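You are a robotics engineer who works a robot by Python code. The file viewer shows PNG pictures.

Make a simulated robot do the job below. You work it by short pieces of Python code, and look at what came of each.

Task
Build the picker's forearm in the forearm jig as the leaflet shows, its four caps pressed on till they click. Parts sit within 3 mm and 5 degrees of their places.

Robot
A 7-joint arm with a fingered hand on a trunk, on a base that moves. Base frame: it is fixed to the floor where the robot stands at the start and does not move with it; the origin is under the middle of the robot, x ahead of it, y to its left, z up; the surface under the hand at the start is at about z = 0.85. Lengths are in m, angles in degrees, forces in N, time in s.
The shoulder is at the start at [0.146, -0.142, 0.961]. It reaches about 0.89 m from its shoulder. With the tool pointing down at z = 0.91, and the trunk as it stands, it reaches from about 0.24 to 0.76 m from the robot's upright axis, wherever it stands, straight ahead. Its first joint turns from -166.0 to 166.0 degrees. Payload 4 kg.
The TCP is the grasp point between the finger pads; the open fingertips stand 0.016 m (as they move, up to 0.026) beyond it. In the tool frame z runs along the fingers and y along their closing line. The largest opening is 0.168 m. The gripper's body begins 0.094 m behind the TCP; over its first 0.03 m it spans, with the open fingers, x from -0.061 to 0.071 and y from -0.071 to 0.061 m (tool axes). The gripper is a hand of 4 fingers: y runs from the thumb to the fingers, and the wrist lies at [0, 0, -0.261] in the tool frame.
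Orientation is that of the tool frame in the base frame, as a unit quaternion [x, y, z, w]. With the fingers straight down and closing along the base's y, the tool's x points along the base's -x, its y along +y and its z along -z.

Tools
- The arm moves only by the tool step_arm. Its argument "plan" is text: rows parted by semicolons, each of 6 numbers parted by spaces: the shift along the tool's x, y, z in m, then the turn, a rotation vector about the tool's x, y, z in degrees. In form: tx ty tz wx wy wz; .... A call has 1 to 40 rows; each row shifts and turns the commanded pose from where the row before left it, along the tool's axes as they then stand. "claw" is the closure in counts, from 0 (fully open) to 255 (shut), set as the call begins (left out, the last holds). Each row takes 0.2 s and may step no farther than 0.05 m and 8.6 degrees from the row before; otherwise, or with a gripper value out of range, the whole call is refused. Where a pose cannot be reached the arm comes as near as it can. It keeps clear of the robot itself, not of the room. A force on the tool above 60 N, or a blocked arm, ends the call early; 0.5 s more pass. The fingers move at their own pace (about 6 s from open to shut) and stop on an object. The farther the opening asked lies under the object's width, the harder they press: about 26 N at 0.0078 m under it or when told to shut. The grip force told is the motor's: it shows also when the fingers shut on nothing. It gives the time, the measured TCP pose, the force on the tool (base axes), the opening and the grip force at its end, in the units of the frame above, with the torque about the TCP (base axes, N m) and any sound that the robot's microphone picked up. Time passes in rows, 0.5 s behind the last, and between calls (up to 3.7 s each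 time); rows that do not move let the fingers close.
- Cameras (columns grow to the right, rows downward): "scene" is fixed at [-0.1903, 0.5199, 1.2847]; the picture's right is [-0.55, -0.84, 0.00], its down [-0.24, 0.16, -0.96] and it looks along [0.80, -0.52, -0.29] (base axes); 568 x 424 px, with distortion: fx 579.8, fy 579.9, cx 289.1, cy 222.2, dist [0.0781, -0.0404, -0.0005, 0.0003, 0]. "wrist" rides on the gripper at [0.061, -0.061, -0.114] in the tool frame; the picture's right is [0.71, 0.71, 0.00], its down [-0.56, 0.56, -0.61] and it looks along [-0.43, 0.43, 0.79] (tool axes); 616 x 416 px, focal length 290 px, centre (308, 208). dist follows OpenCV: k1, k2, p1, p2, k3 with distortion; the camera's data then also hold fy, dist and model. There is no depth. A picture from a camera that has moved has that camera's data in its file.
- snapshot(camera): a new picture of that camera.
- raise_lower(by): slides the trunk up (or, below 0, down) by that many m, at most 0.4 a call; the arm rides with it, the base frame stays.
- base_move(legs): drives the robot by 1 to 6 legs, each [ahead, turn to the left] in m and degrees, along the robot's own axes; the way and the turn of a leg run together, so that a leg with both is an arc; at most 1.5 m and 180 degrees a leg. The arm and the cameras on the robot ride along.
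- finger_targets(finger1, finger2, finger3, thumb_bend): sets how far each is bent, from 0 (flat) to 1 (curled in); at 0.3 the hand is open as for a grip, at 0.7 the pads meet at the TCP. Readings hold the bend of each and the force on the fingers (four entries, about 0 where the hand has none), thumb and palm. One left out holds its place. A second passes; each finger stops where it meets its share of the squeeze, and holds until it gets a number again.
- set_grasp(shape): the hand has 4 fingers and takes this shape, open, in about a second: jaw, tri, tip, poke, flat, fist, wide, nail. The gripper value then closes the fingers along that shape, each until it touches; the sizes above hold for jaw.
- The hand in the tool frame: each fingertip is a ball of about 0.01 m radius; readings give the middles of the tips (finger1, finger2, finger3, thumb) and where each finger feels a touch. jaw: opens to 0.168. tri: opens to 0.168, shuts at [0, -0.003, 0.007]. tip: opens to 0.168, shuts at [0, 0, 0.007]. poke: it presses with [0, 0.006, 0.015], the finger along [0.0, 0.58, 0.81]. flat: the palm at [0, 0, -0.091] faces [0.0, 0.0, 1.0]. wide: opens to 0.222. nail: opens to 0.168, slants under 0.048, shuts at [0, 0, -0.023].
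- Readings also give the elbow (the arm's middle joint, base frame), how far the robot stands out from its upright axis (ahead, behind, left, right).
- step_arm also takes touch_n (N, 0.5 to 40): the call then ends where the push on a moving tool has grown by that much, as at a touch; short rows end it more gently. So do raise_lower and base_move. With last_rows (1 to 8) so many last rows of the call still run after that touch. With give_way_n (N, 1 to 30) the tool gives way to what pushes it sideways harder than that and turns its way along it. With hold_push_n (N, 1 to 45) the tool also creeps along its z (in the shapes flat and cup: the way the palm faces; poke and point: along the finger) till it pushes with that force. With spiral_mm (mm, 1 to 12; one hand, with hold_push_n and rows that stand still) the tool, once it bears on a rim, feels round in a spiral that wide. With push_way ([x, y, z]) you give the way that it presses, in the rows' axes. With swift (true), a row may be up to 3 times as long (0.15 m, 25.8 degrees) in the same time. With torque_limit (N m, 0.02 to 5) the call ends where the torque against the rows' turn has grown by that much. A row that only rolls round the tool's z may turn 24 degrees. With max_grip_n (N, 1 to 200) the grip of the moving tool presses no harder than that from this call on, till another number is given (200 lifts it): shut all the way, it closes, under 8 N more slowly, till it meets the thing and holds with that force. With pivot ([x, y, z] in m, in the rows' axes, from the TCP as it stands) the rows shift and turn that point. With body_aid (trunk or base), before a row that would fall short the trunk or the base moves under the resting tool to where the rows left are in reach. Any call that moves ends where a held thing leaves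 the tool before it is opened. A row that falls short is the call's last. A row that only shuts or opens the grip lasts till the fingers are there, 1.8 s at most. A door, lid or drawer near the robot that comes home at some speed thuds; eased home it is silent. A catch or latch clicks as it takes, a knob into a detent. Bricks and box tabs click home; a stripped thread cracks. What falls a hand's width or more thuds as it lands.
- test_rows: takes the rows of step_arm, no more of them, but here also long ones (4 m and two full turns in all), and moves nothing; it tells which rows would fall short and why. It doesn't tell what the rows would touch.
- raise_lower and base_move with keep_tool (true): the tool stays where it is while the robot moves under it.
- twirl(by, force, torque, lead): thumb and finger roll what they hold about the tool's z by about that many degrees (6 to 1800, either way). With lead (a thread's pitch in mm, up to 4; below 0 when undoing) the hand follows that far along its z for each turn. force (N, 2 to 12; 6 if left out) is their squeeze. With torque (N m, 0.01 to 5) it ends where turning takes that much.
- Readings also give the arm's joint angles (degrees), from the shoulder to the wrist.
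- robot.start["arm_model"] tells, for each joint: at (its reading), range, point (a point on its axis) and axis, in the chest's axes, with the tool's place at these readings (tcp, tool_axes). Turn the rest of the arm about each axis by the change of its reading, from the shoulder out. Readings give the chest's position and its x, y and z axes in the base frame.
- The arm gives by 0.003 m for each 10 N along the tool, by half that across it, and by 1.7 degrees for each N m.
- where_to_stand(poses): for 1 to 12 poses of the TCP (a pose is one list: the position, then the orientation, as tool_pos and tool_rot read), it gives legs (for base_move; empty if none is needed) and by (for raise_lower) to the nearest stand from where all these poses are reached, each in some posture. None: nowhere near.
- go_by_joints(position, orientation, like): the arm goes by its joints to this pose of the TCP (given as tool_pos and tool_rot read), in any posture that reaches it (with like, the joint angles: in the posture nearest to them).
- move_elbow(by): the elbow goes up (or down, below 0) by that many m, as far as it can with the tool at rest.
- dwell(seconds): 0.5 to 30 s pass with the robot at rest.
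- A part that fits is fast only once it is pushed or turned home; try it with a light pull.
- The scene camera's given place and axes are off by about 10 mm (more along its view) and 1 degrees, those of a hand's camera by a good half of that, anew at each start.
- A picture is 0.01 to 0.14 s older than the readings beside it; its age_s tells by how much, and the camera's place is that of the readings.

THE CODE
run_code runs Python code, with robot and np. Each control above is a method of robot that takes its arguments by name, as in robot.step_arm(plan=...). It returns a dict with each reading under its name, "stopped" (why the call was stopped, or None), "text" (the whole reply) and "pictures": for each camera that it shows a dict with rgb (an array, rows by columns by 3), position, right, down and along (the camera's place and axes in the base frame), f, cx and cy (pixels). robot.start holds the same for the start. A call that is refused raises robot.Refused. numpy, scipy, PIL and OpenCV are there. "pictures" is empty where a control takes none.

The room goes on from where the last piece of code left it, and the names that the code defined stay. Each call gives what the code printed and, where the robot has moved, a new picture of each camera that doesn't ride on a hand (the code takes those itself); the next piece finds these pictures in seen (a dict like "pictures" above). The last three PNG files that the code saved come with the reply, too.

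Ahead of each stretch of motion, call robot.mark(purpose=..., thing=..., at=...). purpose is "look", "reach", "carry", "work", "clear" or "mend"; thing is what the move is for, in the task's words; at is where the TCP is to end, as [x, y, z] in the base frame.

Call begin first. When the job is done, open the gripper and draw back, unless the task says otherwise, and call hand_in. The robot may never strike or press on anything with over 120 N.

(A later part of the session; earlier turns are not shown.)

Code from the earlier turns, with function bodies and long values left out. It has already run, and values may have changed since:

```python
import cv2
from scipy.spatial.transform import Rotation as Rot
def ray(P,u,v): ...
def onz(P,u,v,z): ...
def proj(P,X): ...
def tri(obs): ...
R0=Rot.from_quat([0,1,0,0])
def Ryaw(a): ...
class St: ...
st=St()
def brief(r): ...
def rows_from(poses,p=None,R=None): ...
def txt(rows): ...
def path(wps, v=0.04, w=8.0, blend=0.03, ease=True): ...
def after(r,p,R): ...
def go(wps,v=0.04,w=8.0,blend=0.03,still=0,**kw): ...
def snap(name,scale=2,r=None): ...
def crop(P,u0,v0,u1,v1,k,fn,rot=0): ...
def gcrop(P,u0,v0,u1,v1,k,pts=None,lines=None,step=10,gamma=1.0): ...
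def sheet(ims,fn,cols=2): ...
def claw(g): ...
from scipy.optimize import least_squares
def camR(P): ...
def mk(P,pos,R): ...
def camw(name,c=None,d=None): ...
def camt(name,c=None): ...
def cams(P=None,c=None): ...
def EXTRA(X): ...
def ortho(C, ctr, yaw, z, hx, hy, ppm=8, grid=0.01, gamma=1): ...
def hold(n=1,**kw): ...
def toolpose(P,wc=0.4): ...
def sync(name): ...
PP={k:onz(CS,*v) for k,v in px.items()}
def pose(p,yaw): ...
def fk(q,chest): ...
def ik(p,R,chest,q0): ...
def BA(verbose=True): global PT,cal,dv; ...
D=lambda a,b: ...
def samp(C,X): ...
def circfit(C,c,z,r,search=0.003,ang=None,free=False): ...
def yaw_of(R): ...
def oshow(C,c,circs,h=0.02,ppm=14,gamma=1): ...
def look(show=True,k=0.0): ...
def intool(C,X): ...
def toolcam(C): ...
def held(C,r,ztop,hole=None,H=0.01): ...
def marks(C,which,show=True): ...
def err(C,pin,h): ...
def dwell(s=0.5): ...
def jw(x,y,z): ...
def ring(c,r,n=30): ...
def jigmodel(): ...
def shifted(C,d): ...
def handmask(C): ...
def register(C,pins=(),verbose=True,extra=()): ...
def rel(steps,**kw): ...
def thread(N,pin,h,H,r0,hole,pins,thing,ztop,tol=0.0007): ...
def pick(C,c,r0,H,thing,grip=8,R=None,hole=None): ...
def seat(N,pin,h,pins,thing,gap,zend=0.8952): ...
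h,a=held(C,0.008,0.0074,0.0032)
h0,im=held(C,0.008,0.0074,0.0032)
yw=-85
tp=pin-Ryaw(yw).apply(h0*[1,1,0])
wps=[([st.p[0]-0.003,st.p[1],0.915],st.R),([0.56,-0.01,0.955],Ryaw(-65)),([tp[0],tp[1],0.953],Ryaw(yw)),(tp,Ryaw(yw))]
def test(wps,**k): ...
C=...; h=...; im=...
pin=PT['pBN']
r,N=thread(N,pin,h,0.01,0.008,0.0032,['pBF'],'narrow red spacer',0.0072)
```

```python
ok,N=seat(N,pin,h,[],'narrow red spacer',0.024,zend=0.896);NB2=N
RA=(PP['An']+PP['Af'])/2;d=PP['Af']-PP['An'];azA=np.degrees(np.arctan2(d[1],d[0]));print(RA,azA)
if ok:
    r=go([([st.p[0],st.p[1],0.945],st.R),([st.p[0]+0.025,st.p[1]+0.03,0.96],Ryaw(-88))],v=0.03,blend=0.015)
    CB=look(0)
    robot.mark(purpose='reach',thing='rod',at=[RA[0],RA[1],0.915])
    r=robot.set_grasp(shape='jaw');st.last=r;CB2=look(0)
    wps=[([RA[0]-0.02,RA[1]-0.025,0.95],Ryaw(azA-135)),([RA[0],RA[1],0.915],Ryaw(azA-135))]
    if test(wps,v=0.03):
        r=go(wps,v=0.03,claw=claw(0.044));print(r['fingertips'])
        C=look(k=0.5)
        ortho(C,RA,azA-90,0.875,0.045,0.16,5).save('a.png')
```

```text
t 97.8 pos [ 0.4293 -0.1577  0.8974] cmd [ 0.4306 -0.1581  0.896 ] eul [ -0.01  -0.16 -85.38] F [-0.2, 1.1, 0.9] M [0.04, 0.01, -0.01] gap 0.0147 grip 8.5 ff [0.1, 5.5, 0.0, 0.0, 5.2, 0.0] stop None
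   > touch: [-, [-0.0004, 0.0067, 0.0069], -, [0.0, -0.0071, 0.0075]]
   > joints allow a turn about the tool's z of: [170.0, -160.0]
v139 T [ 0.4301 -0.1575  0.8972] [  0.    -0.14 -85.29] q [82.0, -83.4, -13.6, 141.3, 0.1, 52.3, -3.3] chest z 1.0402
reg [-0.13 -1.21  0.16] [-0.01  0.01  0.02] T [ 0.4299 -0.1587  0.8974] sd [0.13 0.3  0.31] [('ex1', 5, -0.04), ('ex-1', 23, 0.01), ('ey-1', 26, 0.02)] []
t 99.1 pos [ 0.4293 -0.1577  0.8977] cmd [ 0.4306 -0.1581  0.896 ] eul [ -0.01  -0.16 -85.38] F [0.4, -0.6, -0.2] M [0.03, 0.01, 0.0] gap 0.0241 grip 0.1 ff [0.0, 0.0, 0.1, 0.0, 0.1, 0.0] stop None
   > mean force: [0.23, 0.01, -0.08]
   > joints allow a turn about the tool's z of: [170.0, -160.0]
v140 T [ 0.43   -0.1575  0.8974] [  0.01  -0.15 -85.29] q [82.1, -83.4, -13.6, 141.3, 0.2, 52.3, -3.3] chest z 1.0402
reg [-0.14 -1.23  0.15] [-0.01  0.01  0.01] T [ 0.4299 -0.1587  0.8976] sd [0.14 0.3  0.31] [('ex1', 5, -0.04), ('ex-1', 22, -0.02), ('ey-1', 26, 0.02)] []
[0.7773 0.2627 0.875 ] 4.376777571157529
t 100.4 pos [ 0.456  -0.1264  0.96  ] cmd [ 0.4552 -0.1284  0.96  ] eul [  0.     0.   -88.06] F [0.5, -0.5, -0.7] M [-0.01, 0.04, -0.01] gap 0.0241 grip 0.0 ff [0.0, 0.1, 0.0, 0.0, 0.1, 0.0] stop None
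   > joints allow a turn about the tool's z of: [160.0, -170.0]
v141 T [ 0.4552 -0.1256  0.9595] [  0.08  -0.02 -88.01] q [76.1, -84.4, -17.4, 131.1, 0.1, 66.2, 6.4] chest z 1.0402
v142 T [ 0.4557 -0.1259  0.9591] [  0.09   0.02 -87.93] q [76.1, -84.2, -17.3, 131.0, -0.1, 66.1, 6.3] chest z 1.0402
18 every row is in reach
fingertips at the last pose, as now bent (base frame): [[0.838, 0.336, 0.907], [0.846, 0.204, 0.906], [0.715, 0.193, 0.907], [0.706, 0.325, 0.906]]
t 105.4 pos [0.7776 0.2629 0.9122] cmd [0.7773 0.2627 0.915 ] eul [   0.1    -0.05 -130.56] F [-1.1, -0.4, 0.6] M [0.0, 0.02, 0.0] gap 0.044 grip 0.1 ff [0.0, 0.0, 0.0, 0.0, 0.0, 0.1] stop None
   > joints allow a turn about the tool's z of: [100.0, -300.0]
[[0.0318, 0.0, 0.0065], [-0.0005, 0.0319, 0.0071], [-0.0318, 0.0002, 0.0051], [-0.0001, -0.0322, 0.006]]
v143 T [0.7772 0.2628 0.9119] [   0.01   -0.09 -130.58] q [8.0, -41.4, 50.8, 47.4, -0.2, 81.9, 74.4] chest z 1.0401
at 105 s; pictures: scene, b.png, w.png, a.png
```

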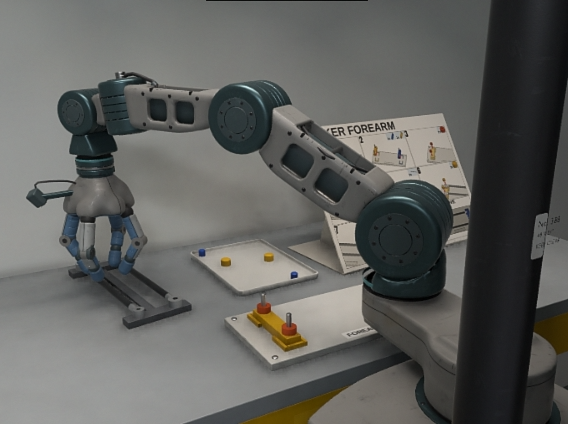

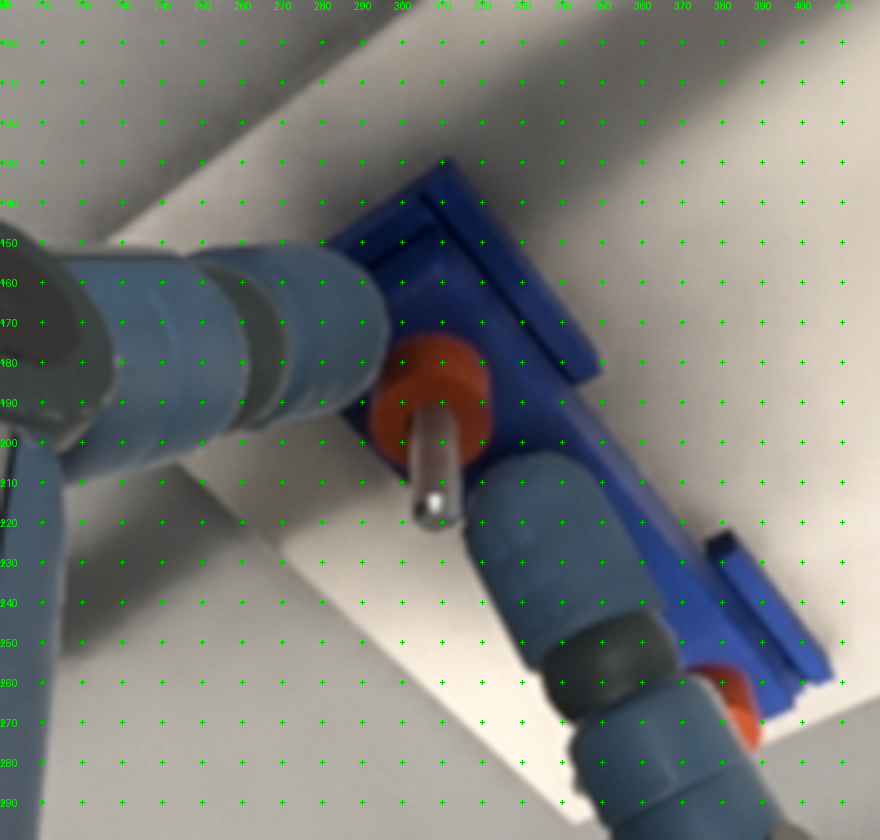

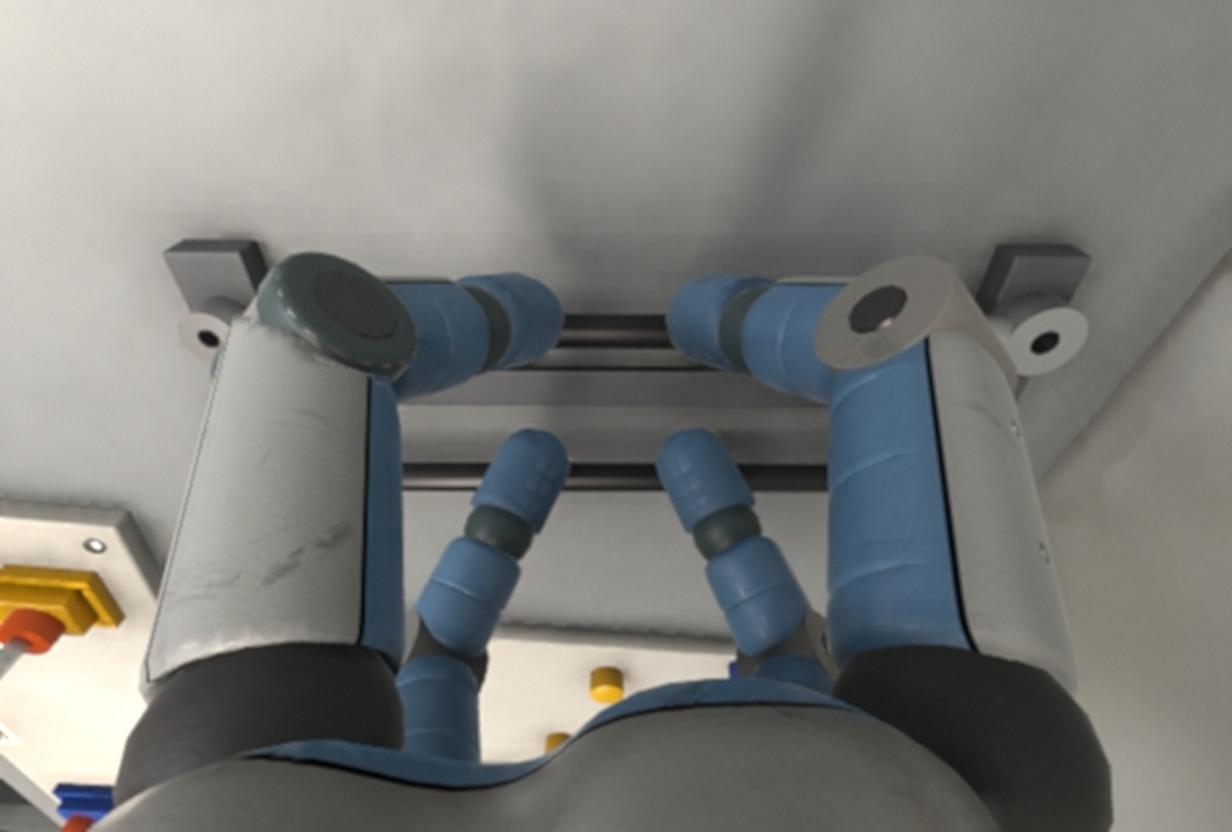

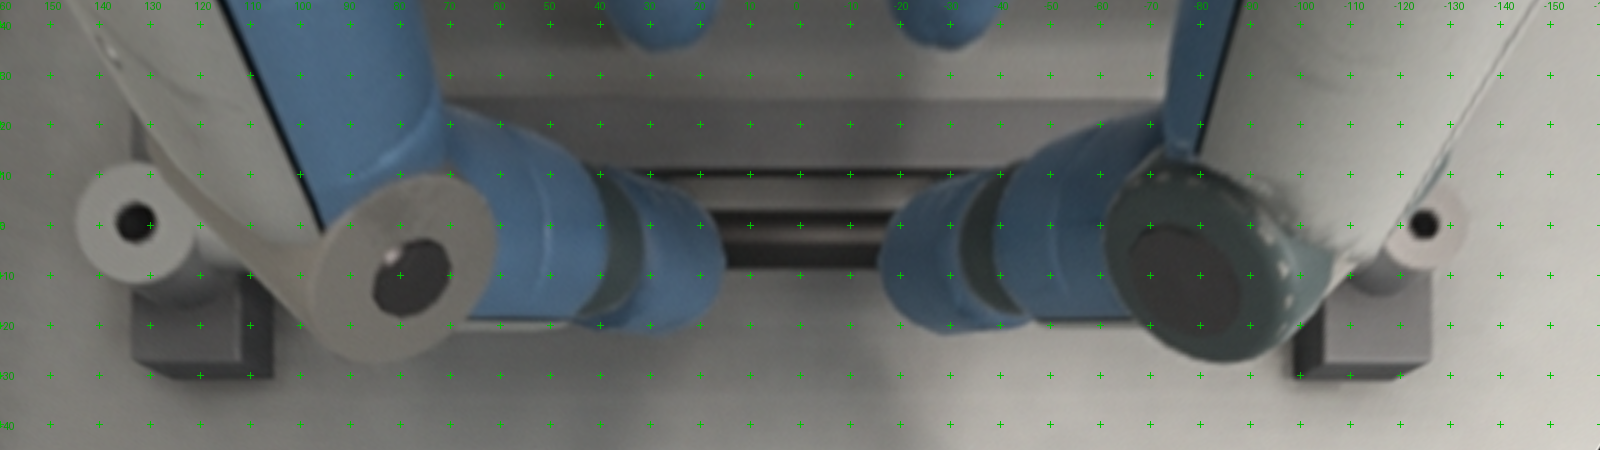

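```python
def eyes(C,big,small,z,search=0.005):
    for i in range(2):
        b,rb,nb=circfit(C,big,z,0.0041,search=search,free=True);s,rs,ns=circfit(C,small,z,0.0031,search=search,free=True)
        o=C['position'];k=0.26/np.linalg.norm(b-s);big=o+(b-o)*k;small=o+(s-o)*k;z=big[2];search=0.0006
    d=big-small;print('eyes',big,small,'r',round(rb,4),round(rs,4),nb,ns,'az',np.degrees(np.arctan2(d[1],d[0])).round(2))
    return big,small,[oshow(C,big,[(big,0.0042),(big,0.012),(big-[0,0,0.012],0.012)],h=0.025,ppm=10),oshow(C,small,[(small,0.0032),(small,0.009),(small-[0,0,0.012],0.009)],h=0.025,ppm=10)]
u=np.array([np.cos(np.radians(azA)),np.sin(np.radians(azA)),0])
b,s,ims=eyes(C,RA+0.133*u,RA-0.125*u,0.875)
m=(b+s)/2;d=m-C['T'][0];print(d);CA=C
print(tri([(C,*proj(C,b)[0]),(cams(),81.3,262.3)]),tri([(C,*proj(C,s)[0]),(cams(),138,308.6)]))
st.p=C['T'][0].copy();g=st.p+d*[0.85,0.85,1]
robot.mark(purpose='reach',thing='rod',at=g.tolist())
r=go([(g+[0,0,0.022],st.R),(g,st.R)],v=0.008,blend=0.005,touch_n=3)
C=look();b,s,ims2=eyes(C,b,s,b[2],0.003);print(intool(C,b),intool(C,s),intool(C,(b+s)/2))
sheet(ims+ims2,'a.png')
```

```text
eyes [0.911  0.2716 0.8736] [0.6518 0.2522 0.8736] r 0.004 0.0029 53 59 az 4.29
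[ 0.0042 -0.0009 -0.0384]
(array([0.9103, 0.272 , 0.8745]), [array([-0.0571,  0.2122]), array([-0.0622,  0.0395])]) (array([0.6518, 0.252 , 0.8738]), [array([-0.0049,  0.4596]), array([-0.1398,  0.1252])])
t 107.4 pos [0.7811 0.2626 0.874 ] cmd [0.7808 0.2621 0.8736] eul [   0.1    -0.05 -130.56] F [0.5, 0.4, -0.2] M [0.03, 0.02, 0.03] gap 0.044 grip 0.0 ff [0.0, 0.0, 0.0, 0.0, 0.0, 0.1] stop None
   > joints allow a turn about the tool's z of: [100.0, -310.0]
v144 T [0.7809 0.2623 0.8738] [   0.05   -0.07 -130.59] q [9.1, -42.5, 53.7, 50.0, 0.0, 76.4, 74.2] chest z 1.0401
eyes [0.9109 0.272  0.874 ] [0.6516 0.2527 0.874 ] r 0.004 0.003 55 57 az 4.27
[ 0.092   0.0924 -0.0003] [-0.0914 -0.0919 -0.0002] [ 0.0003  0.0003 -0.0002]
at 107 s; pictures: scene, w.png, a.png
```

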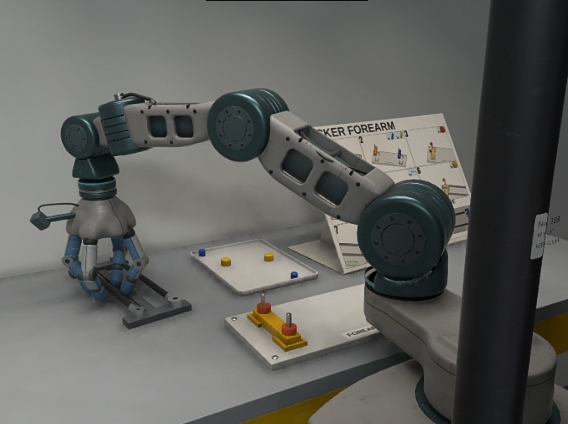

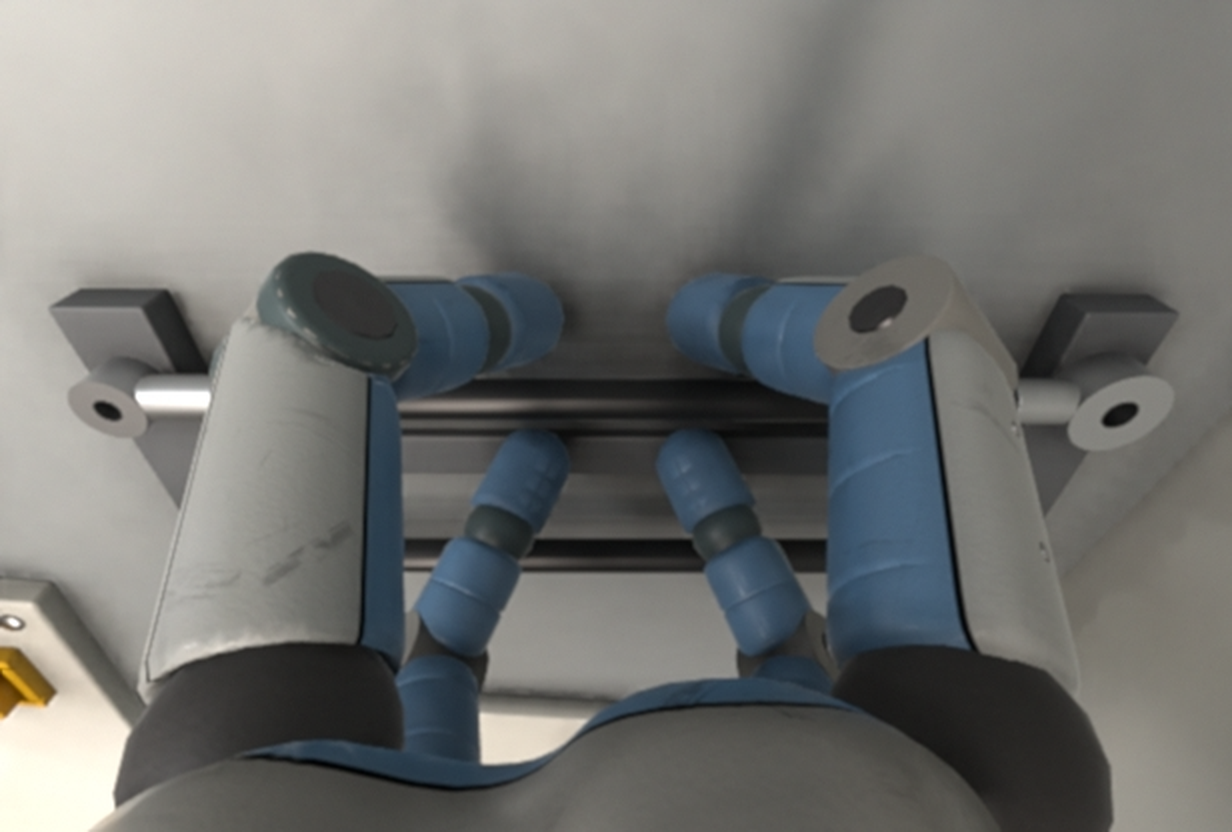

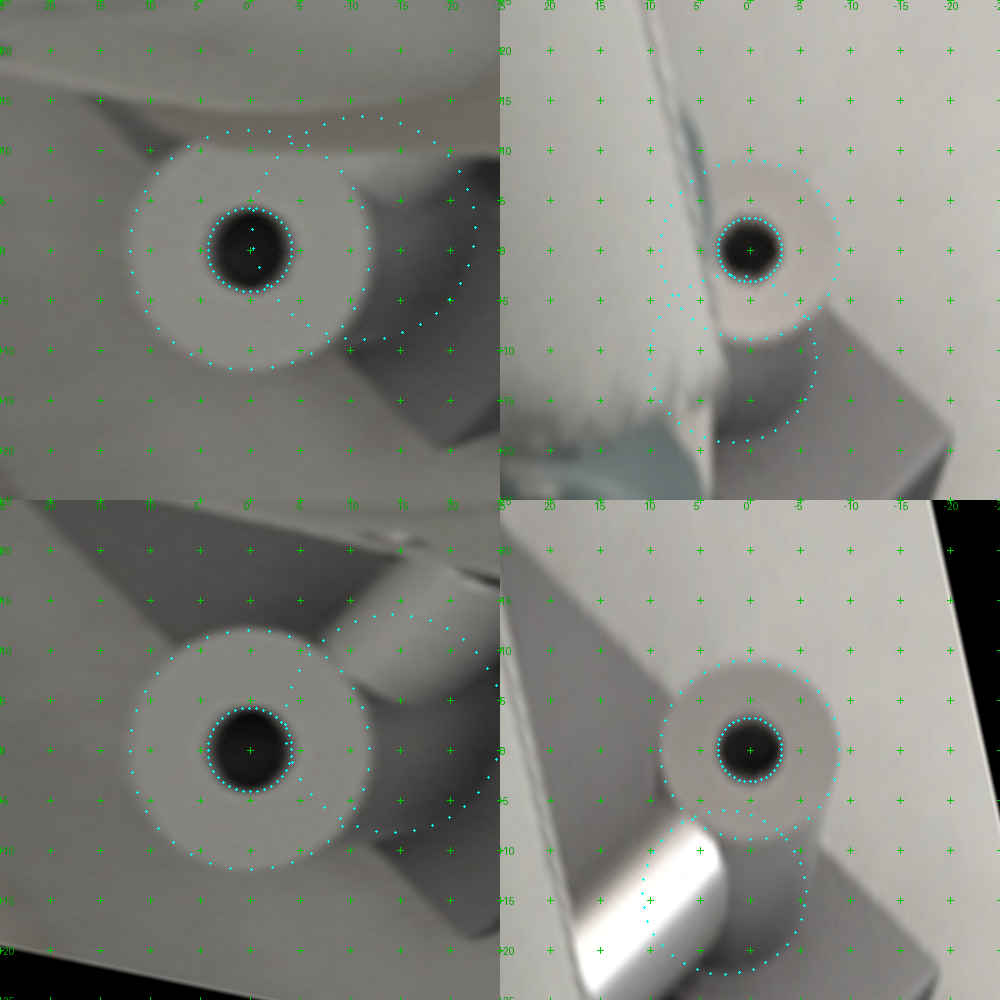

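```python
CA1=C;hb,hs=intool(C,b),intool(C,s)
r=hold(1,claw=claw(0.012),max_grip_n=14);print(r['fingertips'])
C=look();b,s,ims=eyes(C,b,s,b[2],0.008);print(intool(C,b),intool(C,s),intool(C,(b+s)/2))
sheet(ims,'a.png')
sheet([gcrop(seen['scene'],60,245,200,335,6,gamma=0.7),gcrop(robot.snapshot(camera='scene')['pictures']['scene'],60,245,200,335,6,gamma=0.7)],'b.png')
```

```text
t 108.6 pos [0.7812 0.2627 0.8741] cmd [0.7808 0.2621 0.8736] eul [   0.      0.   -130.56] F [0.5, 0.3, -0.1] M [0.01, -0.01, 0.02] gap 0.0183 grip 14.2 ff [11.3, 11.7, 11.2, 0.1, 11.9, 0.0] stop None
   > mean force: [0.27, 0.17, 0.15]
   > touch: [[0.0114, 0.0044, 0.0053], [0.0044, 0.0133, 0.0057], [-0.0136, -0.005, 0.0054], [-0.0045, -0.0121, 0.0049]]
   > joints allow a turn about the tool's z of: [100.0, -310.0]
[[0.017, -0.0001, 0.0062], [-0.0001, 0.0177, 0.0053], [-0.0182, -0.0001, 0.0059], [0.0, -0.0162, 0.0061]]
v145 T [0.781  0.2625 0.8739] [   0.02   -0.01 -130.58] q [9.2, -42.6, 53.6, 50.0, 0.0, 76.4, 74.2] chest z 1.0401
eyes [0.9105 0.2731 0.8754] [0.6516 0.25   0.8754] r 0.004 0.003 51 48 az 5.09
[ 0.0923  0.0915 -0.0015] [-0.0937 -0.0902 -0.0016] [-0.0007  0.0007 -0.0016]
at 109 s; pictures: scene, w.png, a.png, b.png
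```

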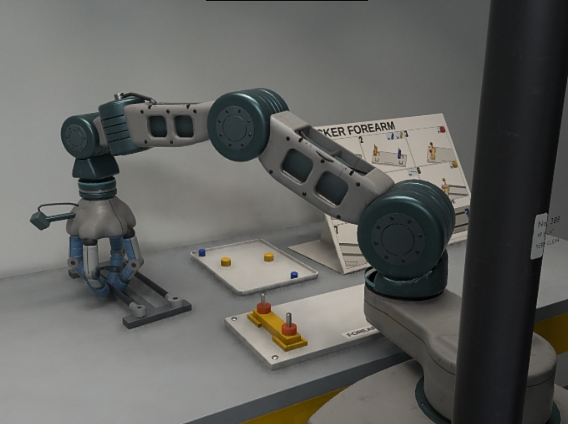

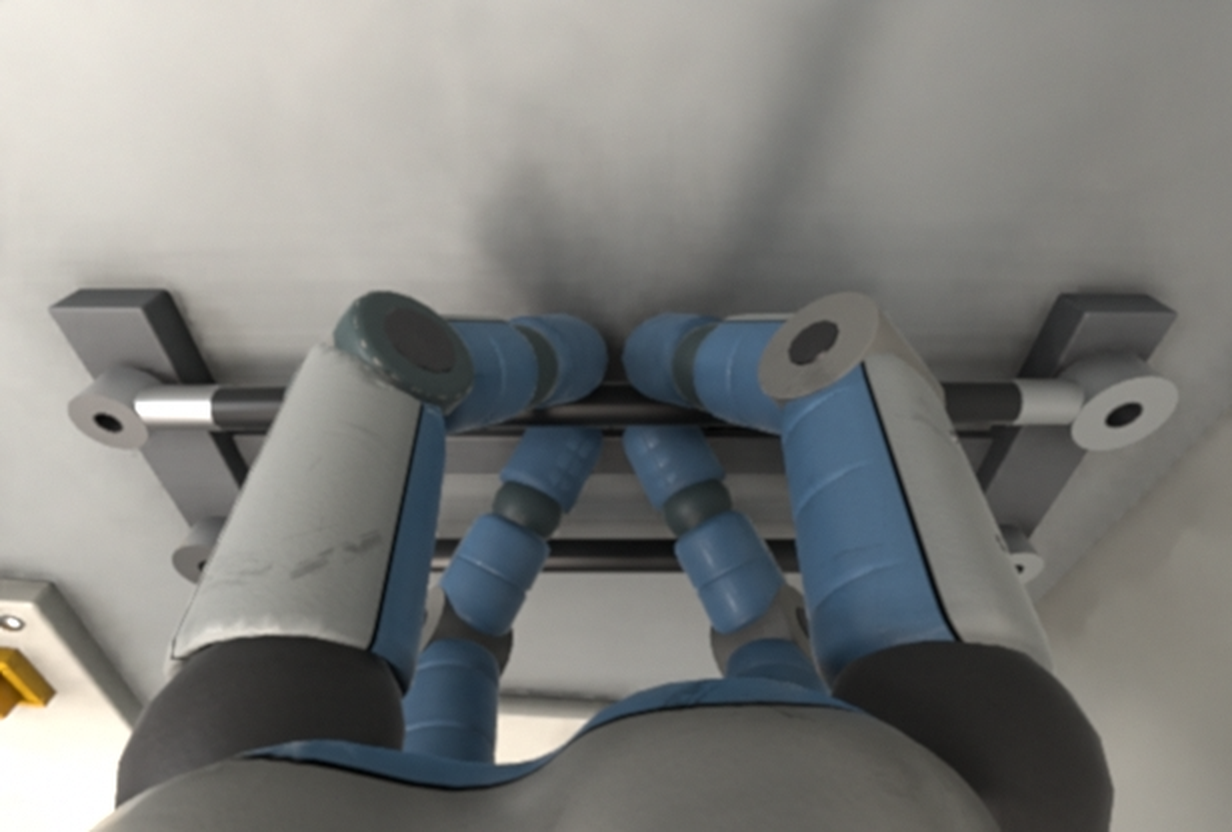

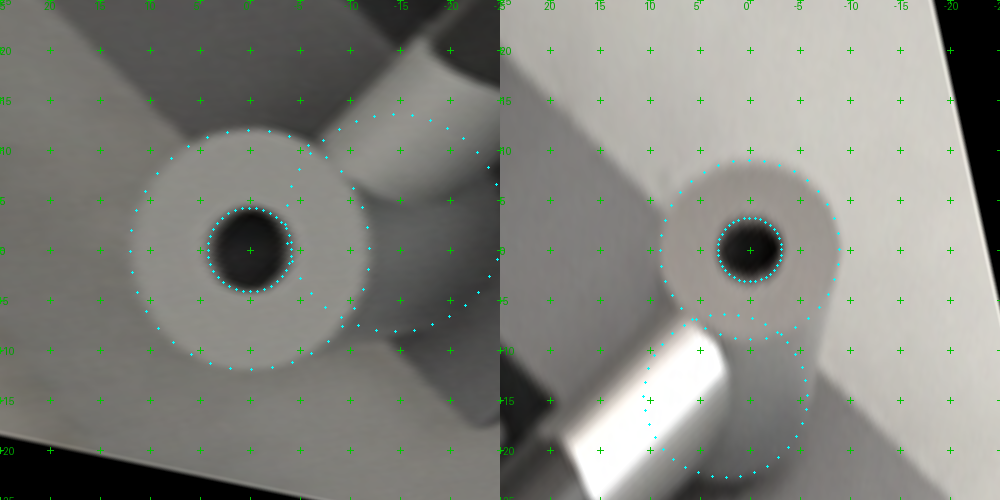

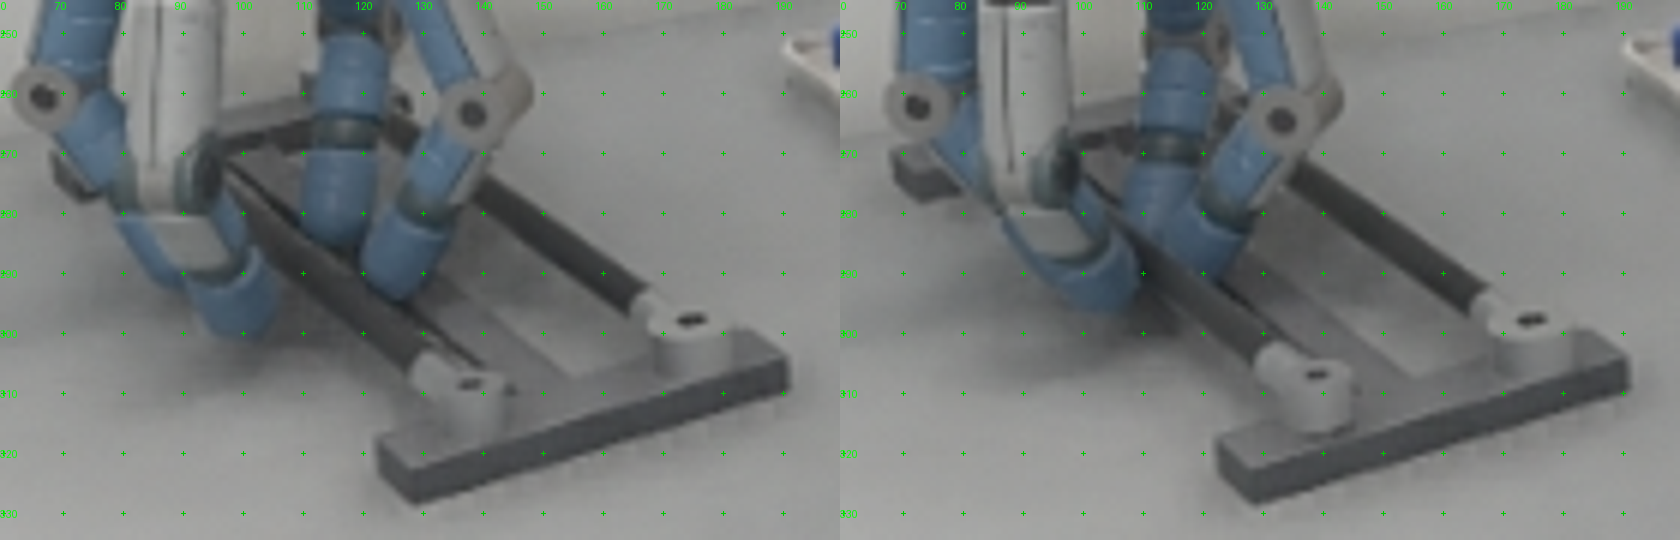

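```python
handmask_tip=handmask
def handmask(C):
    if C['tips'][0][0]>0.07: return handmask_tip(C)
    Q=camt(C['name']);m=np.zeros((416,616),np.uint8);o=int((abs(C['tips'][3][1])-0.017)*2700)
    cv2.fillPoly(m,[np.array([(0,416),(55,380),(76-o//3,325),(145-o,172),(172-o,143-o//2),(200-o,138-o//2),(225,155),(228,416)])],1)
    a=proj(Q,C['tips'][3])[0];b=proj(Q,C['tips'][2])[0]
    cv2.line(m,(210,182),tuple(int(x) for x in a),1,62);cv2.line(m,(235,320),tuple(int(x) for x in b),1,48);cv2.circle(m,(245,300),36,1,-1)
    m|=m[:,::-1];m[330:]=1;m[172:228,25:592]=1;return m
UD=np.array([1,1,0])/np.sqrt(2)
def heldrod(C,hb,hs,ax0):
    Q=toolcam(C);b,s,ims=eyes(Q,R0.apply(hb),R0.apply(hs),-(hb[2]+hs[2])/2,0.006)
    o=R0.inv().apply(Q['position']);b=R0.inv().apply(b);s=R0.inv().apply(s)
    f=lambda k:(o+(b-o)*k[0],o+(s-o)*k[1])
    k=least_squares(lambda k:[(np.linalg.norm(f(k)[0]-f(k)[1])-0.26)*1e4,((f(k)[0]+f(k)[1])@UD/2-ax0)*1e4],[1,1]).x
    b,s=f(k);print('held rod',b,s);return b,s,ims
ax0=(hb+hs)@UD/2
hb,hs,_=heldrod(C,hb,hs,ax0)
def rodpose(py,pb,hb,hs,gap):
    d=py-pb;e=R0.apply(hb-hs);yw=np.degrees(np.arctan2(d[1],d[0])-np.arctan2(e[1],e[0]));yw=(yw+180)%360-180
    p=(py+pb)/2-Ryaw(yw).apply((hb+hs)/2);p[2]=0.9085+gap+0.012+(hb[2]+hs[2])/2;return p,yw
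tp,yw=rodpose(PT['pYF'],PT['pBF'],hb,hs,0.014);print(tp,yw)
st.p=C['T'][0].copy()
wps=[([st.p[0],st.p[1],0.925],st.R),([tp[0]+0.03,tp[1]+0.04,0.96],Ryaw(yw)),([tp[0],tp[1],0.955],Ryaw(yw)),(tp,Ryaw(yw))]
if test(wps+[(tp-[0,0,0.035],Ryaw(yw))],v=0.025,w=6):
    robot.mark(purpose='carry',thing='rod',at=tp.tolist())
    r=go(wps,v=0.025,w=6,still=1)
    C=look();N=register(C,[]);hb,hs,ims=heldrod(C,hb,hs,ax0)
    mm=marks(N,['pYF','pBF'],0)
    for n,rp,rs_ in (('pYF',.003,.011),('pBF',.002,.008)): ims.append(oshow(N,PT[n]-[0,0,0.008],[(PT[n],rp),(PT[n]-[0,0,0.02],rs_)],h=0.025,ppm=10))
    sheet(ims,'a.png')
```

```text
eyes [-0.0923  0.0915  0.0016] [ 0.0937 -0.0902  0.0016] r 0.004 0.0031 52 50 az 135.68
held rod [ 0.0924  0.092  -0.0012] [-0.0932 -0.0901 -0.0019]
[ 0.5183 -0.0346  0.9329] -49.20295752125793
21 every row is in reach
fingertips at the last pose, as now bent (base frame): [[0.506, -0.021, 0.893], [0.531, -0.022, 0.893], [0.529, -0.047, 0.893], [0.505, -0.045, 0.893]]
t 113.1 pos [ 0.5164 -0.0323  0.9342] cmd [ 0.5183 -0.0346  0.9329] eul [ -0.25   0.26 -49.44] F [0.7, 0.0, -0.6] M [0.02, -0.01, 0.0] gap 0.0181 grip 14.4 ff [12.0, 12.6, 10.9, 0.1, 11.7, 0.1] stop None
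   > touch: [[0.0117, 0.0058, 0.0051], [0.0054, 0.0129, 0.0048], [-0.0144, -0.0055, 0.0052], [-0.0052, -0.0118, 0.0044]]
   > joints allow a turn about the tool's z of: [190.0, -150.0]
v146 T [ 0.5168 -0.0328  0.9334] [ -0.15   0.25 -49.36] q [66.6, -90.3, -2.2, 121.9, -0.4, 60.5, -16.5] chest z 1.0404
reg [-0.02 -0.37  0.48] [-0.01  0.    0.01] T [ 0.5168 -0.0331  0.9339] sd [1.   0.31 0.13] [('ey1', 21, -0.01), ('ey-1', 19, 0.06)] []
eyes [-0.0925  0.0926  0.0017] [ 0.0926 -0.0901  0.0017] r 0.0042 0.0031 50 56 az 135.37
held rod [ 0.0924  0.092  -0.0021] [-0.0931 -0.0902 -0.0012]
pYF [0.5271 0.0953 0.9074] 0.0038 44
pBF [ 0.51   -0.1641  0.907 ] 0.0026 36
at 113 s; pictures: scene, w.png, a.png
```

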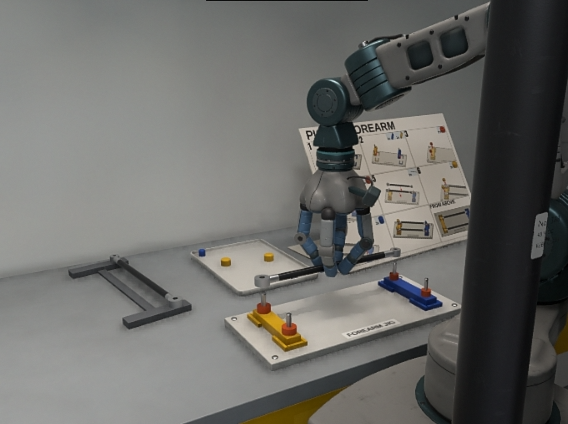

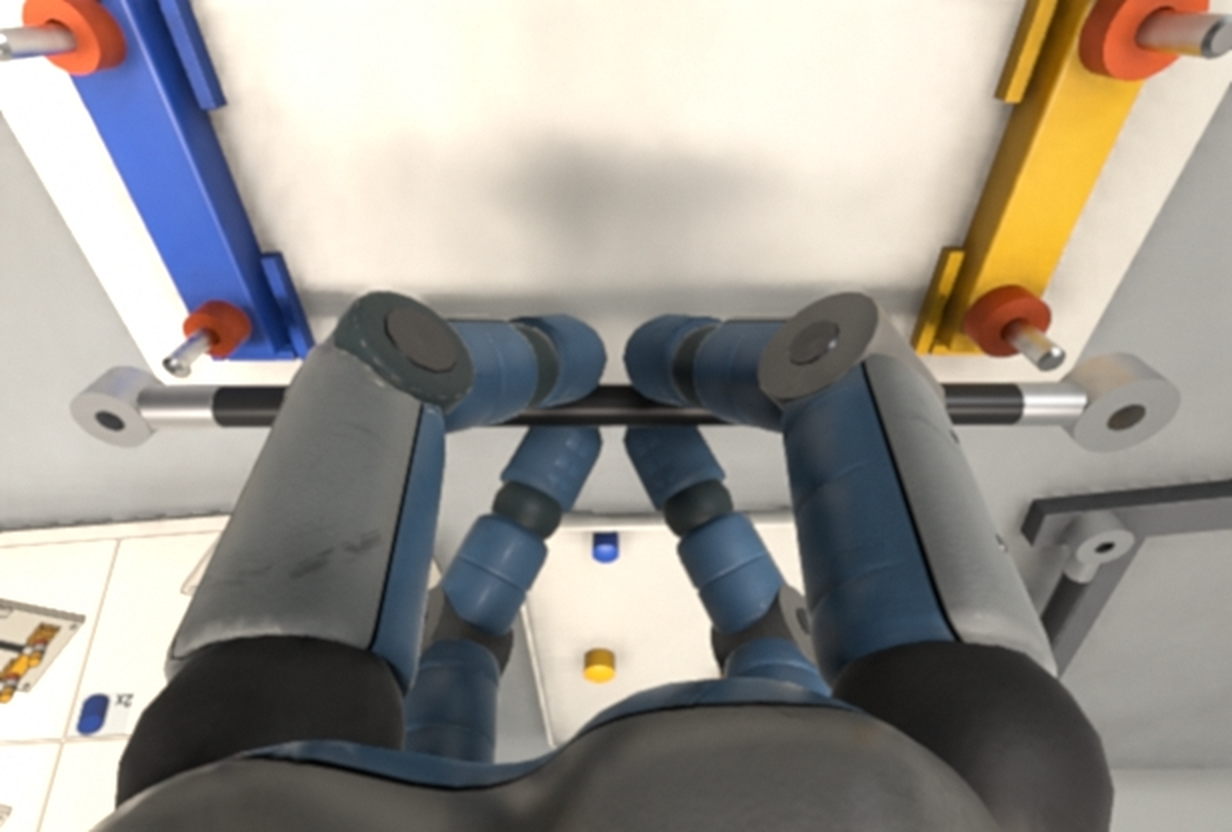

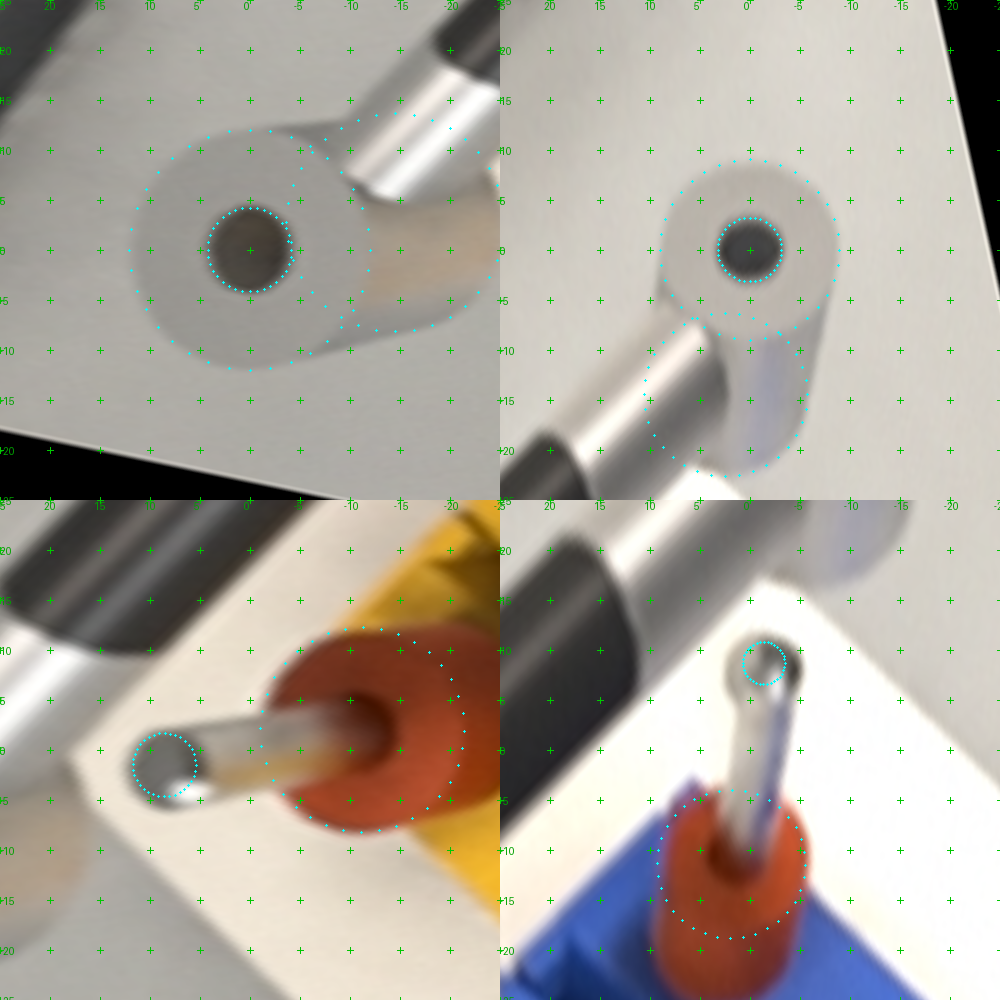

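```python
def rings(N,py,pb):
    a,ra,na=circfit(N,py,0.8874,0.011,free=False);b,rb,nb=circfit(N,pb,0.8874,0.008,free=False);print('rings',a,b,na,nb,np.linalg.norm(a-b).round(4));return a,b
def roderr(N,py,pb,hb,hs):
    p,R=N['T'];B=p+R.apply(hb+[0,0,0.012]);Sm=p+R.apply(hs+[0,0,0.012]);eb=py-B;es=pb-Sm
    d=py-pb;e=B-Sm;dy=np.degrees(np.arctan2(d[1],d[0])-np.arctan2(e[1],e[0]));print('err big',eb,'small',es,'dyaw',round(dy,2));return eb,es,dy
py=np.array([0.5275,0.0953,0.9074]);pb=np.array([0.5104,-0.1640,0.9074])
ra,rb=rings(N,py,pb);oy,ob=py-ra,pb-rb
eb,es,dy=roderr(N,py,pb,hb,hs);e=(eb+es)/2
st.p=N['T'][0].copy();st.R=N['T'][1]
robot.mark(purpose='carry',thing='rod',at=[tp[0],tp[1],0.898])
Rn=Rot.from_euler('z',dy,degrees=True)*st.R
r=go([(st.p+[e[0]*0.7,e[1]*0.7,e[2]+0.0045],Rn)],v=0.005)
def rodcheck():
    global C,N,hb,hs,py,pb
    C=look();N=register(C,[]);hb,hs,ims=heldrod(C,hb,hs,ax0);ra,rb=rings(N,py,pb);py,pb=ra+oy,rb+ob
    for P_,c_,rp,rs_ in ((py,ra,.003,.011),(pb,rb,.002,.008)): ims.append(oshow(N,P_-[0,0,0.008],[(P_,rp),(c_,rs_)],h=0.025,ppm=10))
    sheet(ims,'a.png');Sn=robot.snapshot(camera='scene')['pictures']['scene']
    sheet([gcrop(Sn,*(proj(cams(),q)[0]-[22,26]),*(proj(cams(),q)[0]+[22,22]),12) for q in (py,pb)],'b.png')
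    return roderr(N,py,pb,hb,hs)
eb,es,dy=rodcheck()
```

```text
rings [0.5273 0.0954 0.8874] [ 0.5109 -0.1641  0.8874] 49 35 0.2601
err big [ 0.0011 -0.0016 -0.0168] small [ 0.0014 -0.0015 -0.0156] dyaw 0.06
t 114.2 pos [ 0.5173 -0.0338  0.9222] cmd [ 0.5177 -0.0342  0.9222] eul [ -0.25   0.26 -49.44] F [-0.2, 0.5, -0.5] M [0.01, 0.04, 0.01] gap 0.0181 grip 14.3 ff [12.0, 12.6, 11.0, 0.0, 11.9, 0.1] stop None
   > touch: [[0.0118, 0.0055, 0.0043], [0.005, 0.013, 0.005], [-0.0138, -0.0053, 0.0049], [-0.0049, -0.0121, 0.0057]]
   > joints allow a turn about the tool's z of: [190.0, -150.0]
v147 T [ 0.5175 -0.0347  0.9226] [ -0.21   0.21 -49.35] q [66.7, -90.0, -1.0, 123.0, -0.3, 58.3, -16.9] chest z 1.0404
reg [-0.   -0.02  0.33] [-0.  0.  0.] T [ 0.5175 -0.0347  0.9229] sd [1.   0.3  0.12] [('ey1', 15, 0.0), ('ey-1', 14, 0.0)] []
eyes [-0.0925  0.0926  0.0017] [ 0.0925 -0.09    0.0017] r 0.0042 0.0031 55 58 az 135.37
held rod [ 0.0924  0.092  -0.0021] [-0.0932 -0.0901 -0.0012]
rings [0.5267 0.0957 0.8874] [ 0.5104 -0.1645  0.8874] 49 40 0.2607
err big [-0.0002  0.0002 -0.0056] small [ 0.0002 -0.0003 -0.0047] dyaw 0.1
at 114 s; pictures: scene, w.png, a.png, b.png
```

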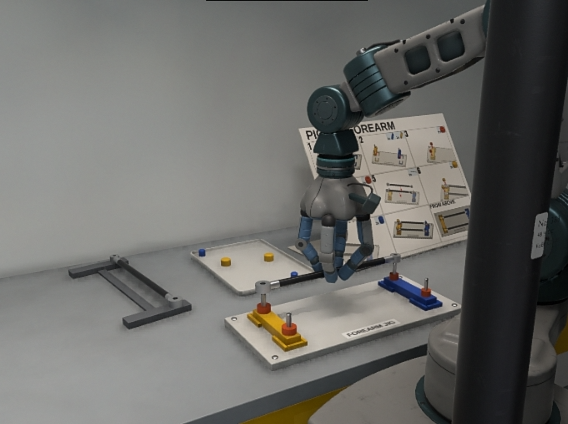

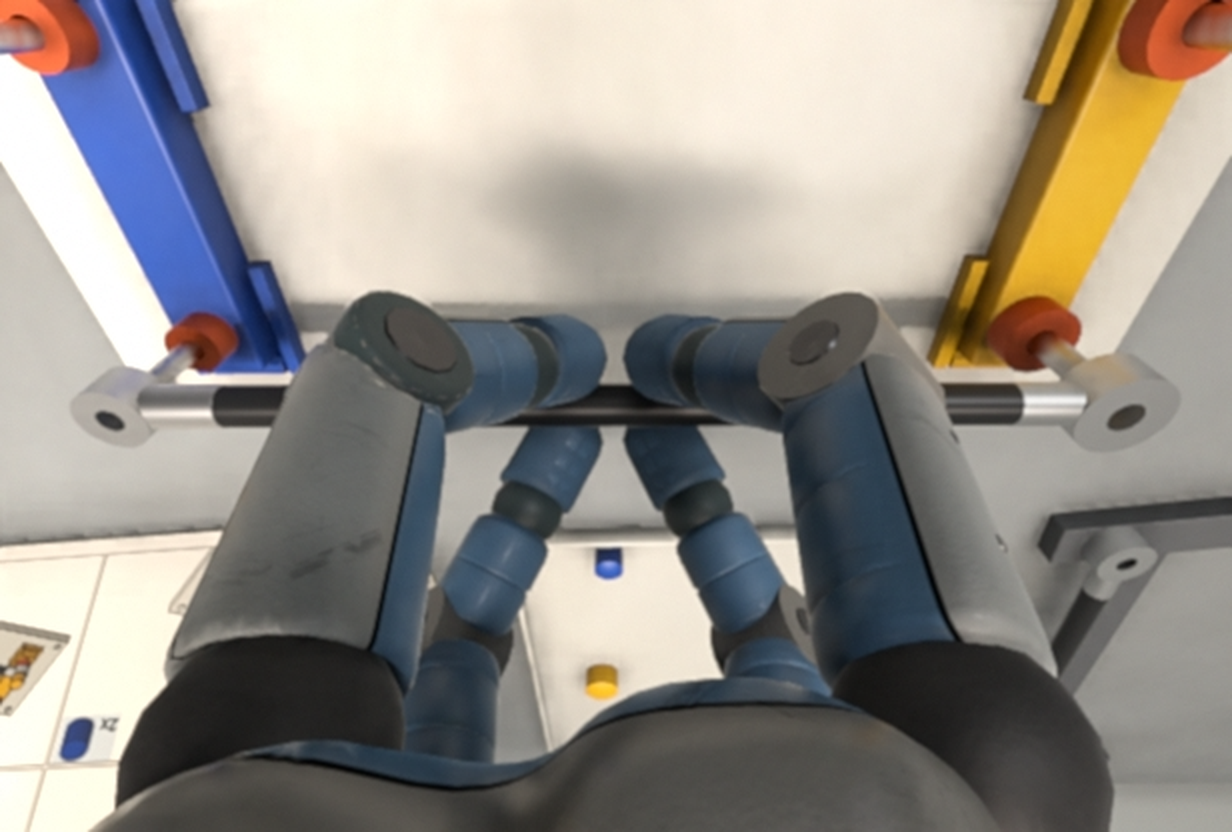

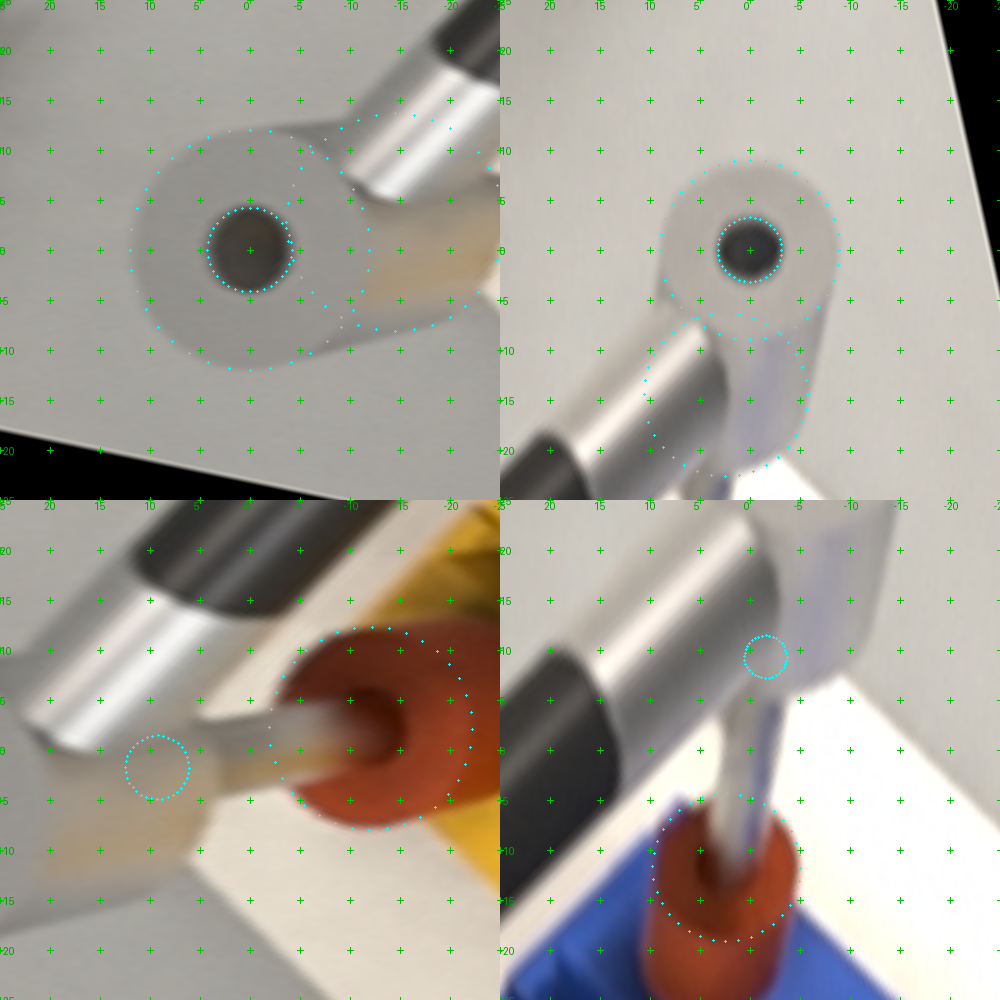

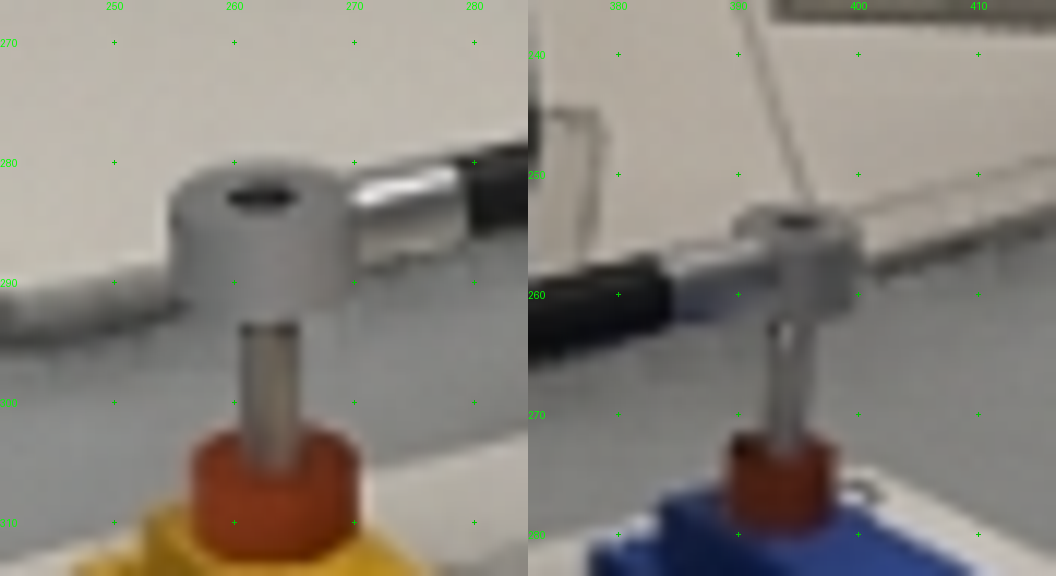

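```python
r=rel([[0,-0.0001,-0.0025],[0,0,-0.0015],[0,0,-0.0015],[0,0,-0.0015],[0,0,-0.0015],[0,0,-0.002]],touch_n=3)
eb,es,dy=rodcheck()
```

```text
t 115.9 pos [ 0.5175 -0.0348  0.9129] cmd [ 0.5177 -0.0343  0.9117] eul [ -0.25   0.26 -49.44] F [1.4, 0.7, -0.2] M [-0.01, 0.0, 0.04] gap 0.0188 grip 14.7 ff [12.5, 13.2, 11.9, 0.1, 12.6, 0.1] stop None
   > touch: [[0.0122, 0.0051, 0.0042], [0.0051, 0.0136, 0.0045], [-0.0136, -0.0055, 0.005], [-0.0048, -0.0118, 0.0045]]
   > joints allow a turn about the tool's z of: [190.0, -150.0]
v148 T [ 0.5173 -0.0349  0.9118] [ -0.17   0.19 -49.38] q [66.7, -90.0, -0.1, 124.1, -0.2, 56.3, -17.0] chest z 1.0404
reg [-0.04 -0.69  1.46] [-0.01  0.    0.  ] T [ 0.5173 -0.0355  0.9132] sd [1.   0.31 0.11] [('ey1', 10, 0.01), ('ey-1', 10, 0.02)] []
eyes [-0.0927  0.0929  0.0018] [ 0.0922 -0.09    0.0018] r 0.0041 0.003 56 58 az 135.31
held rod [ 0.0925  0.0919 -0.0026] [-0.0932 -0.0901 -0.0011]
rings [0.5276 0.0956 0.8874] [ 0.5105 -0.1652  0.8874] 42 42 0.2614
err big [0.001  0.001  0.0036] small [ 0.0006 -0.0001  0.0051] dyaw -0.08
at 116 s; pictures: scene, w.png, a.png, b.png
```

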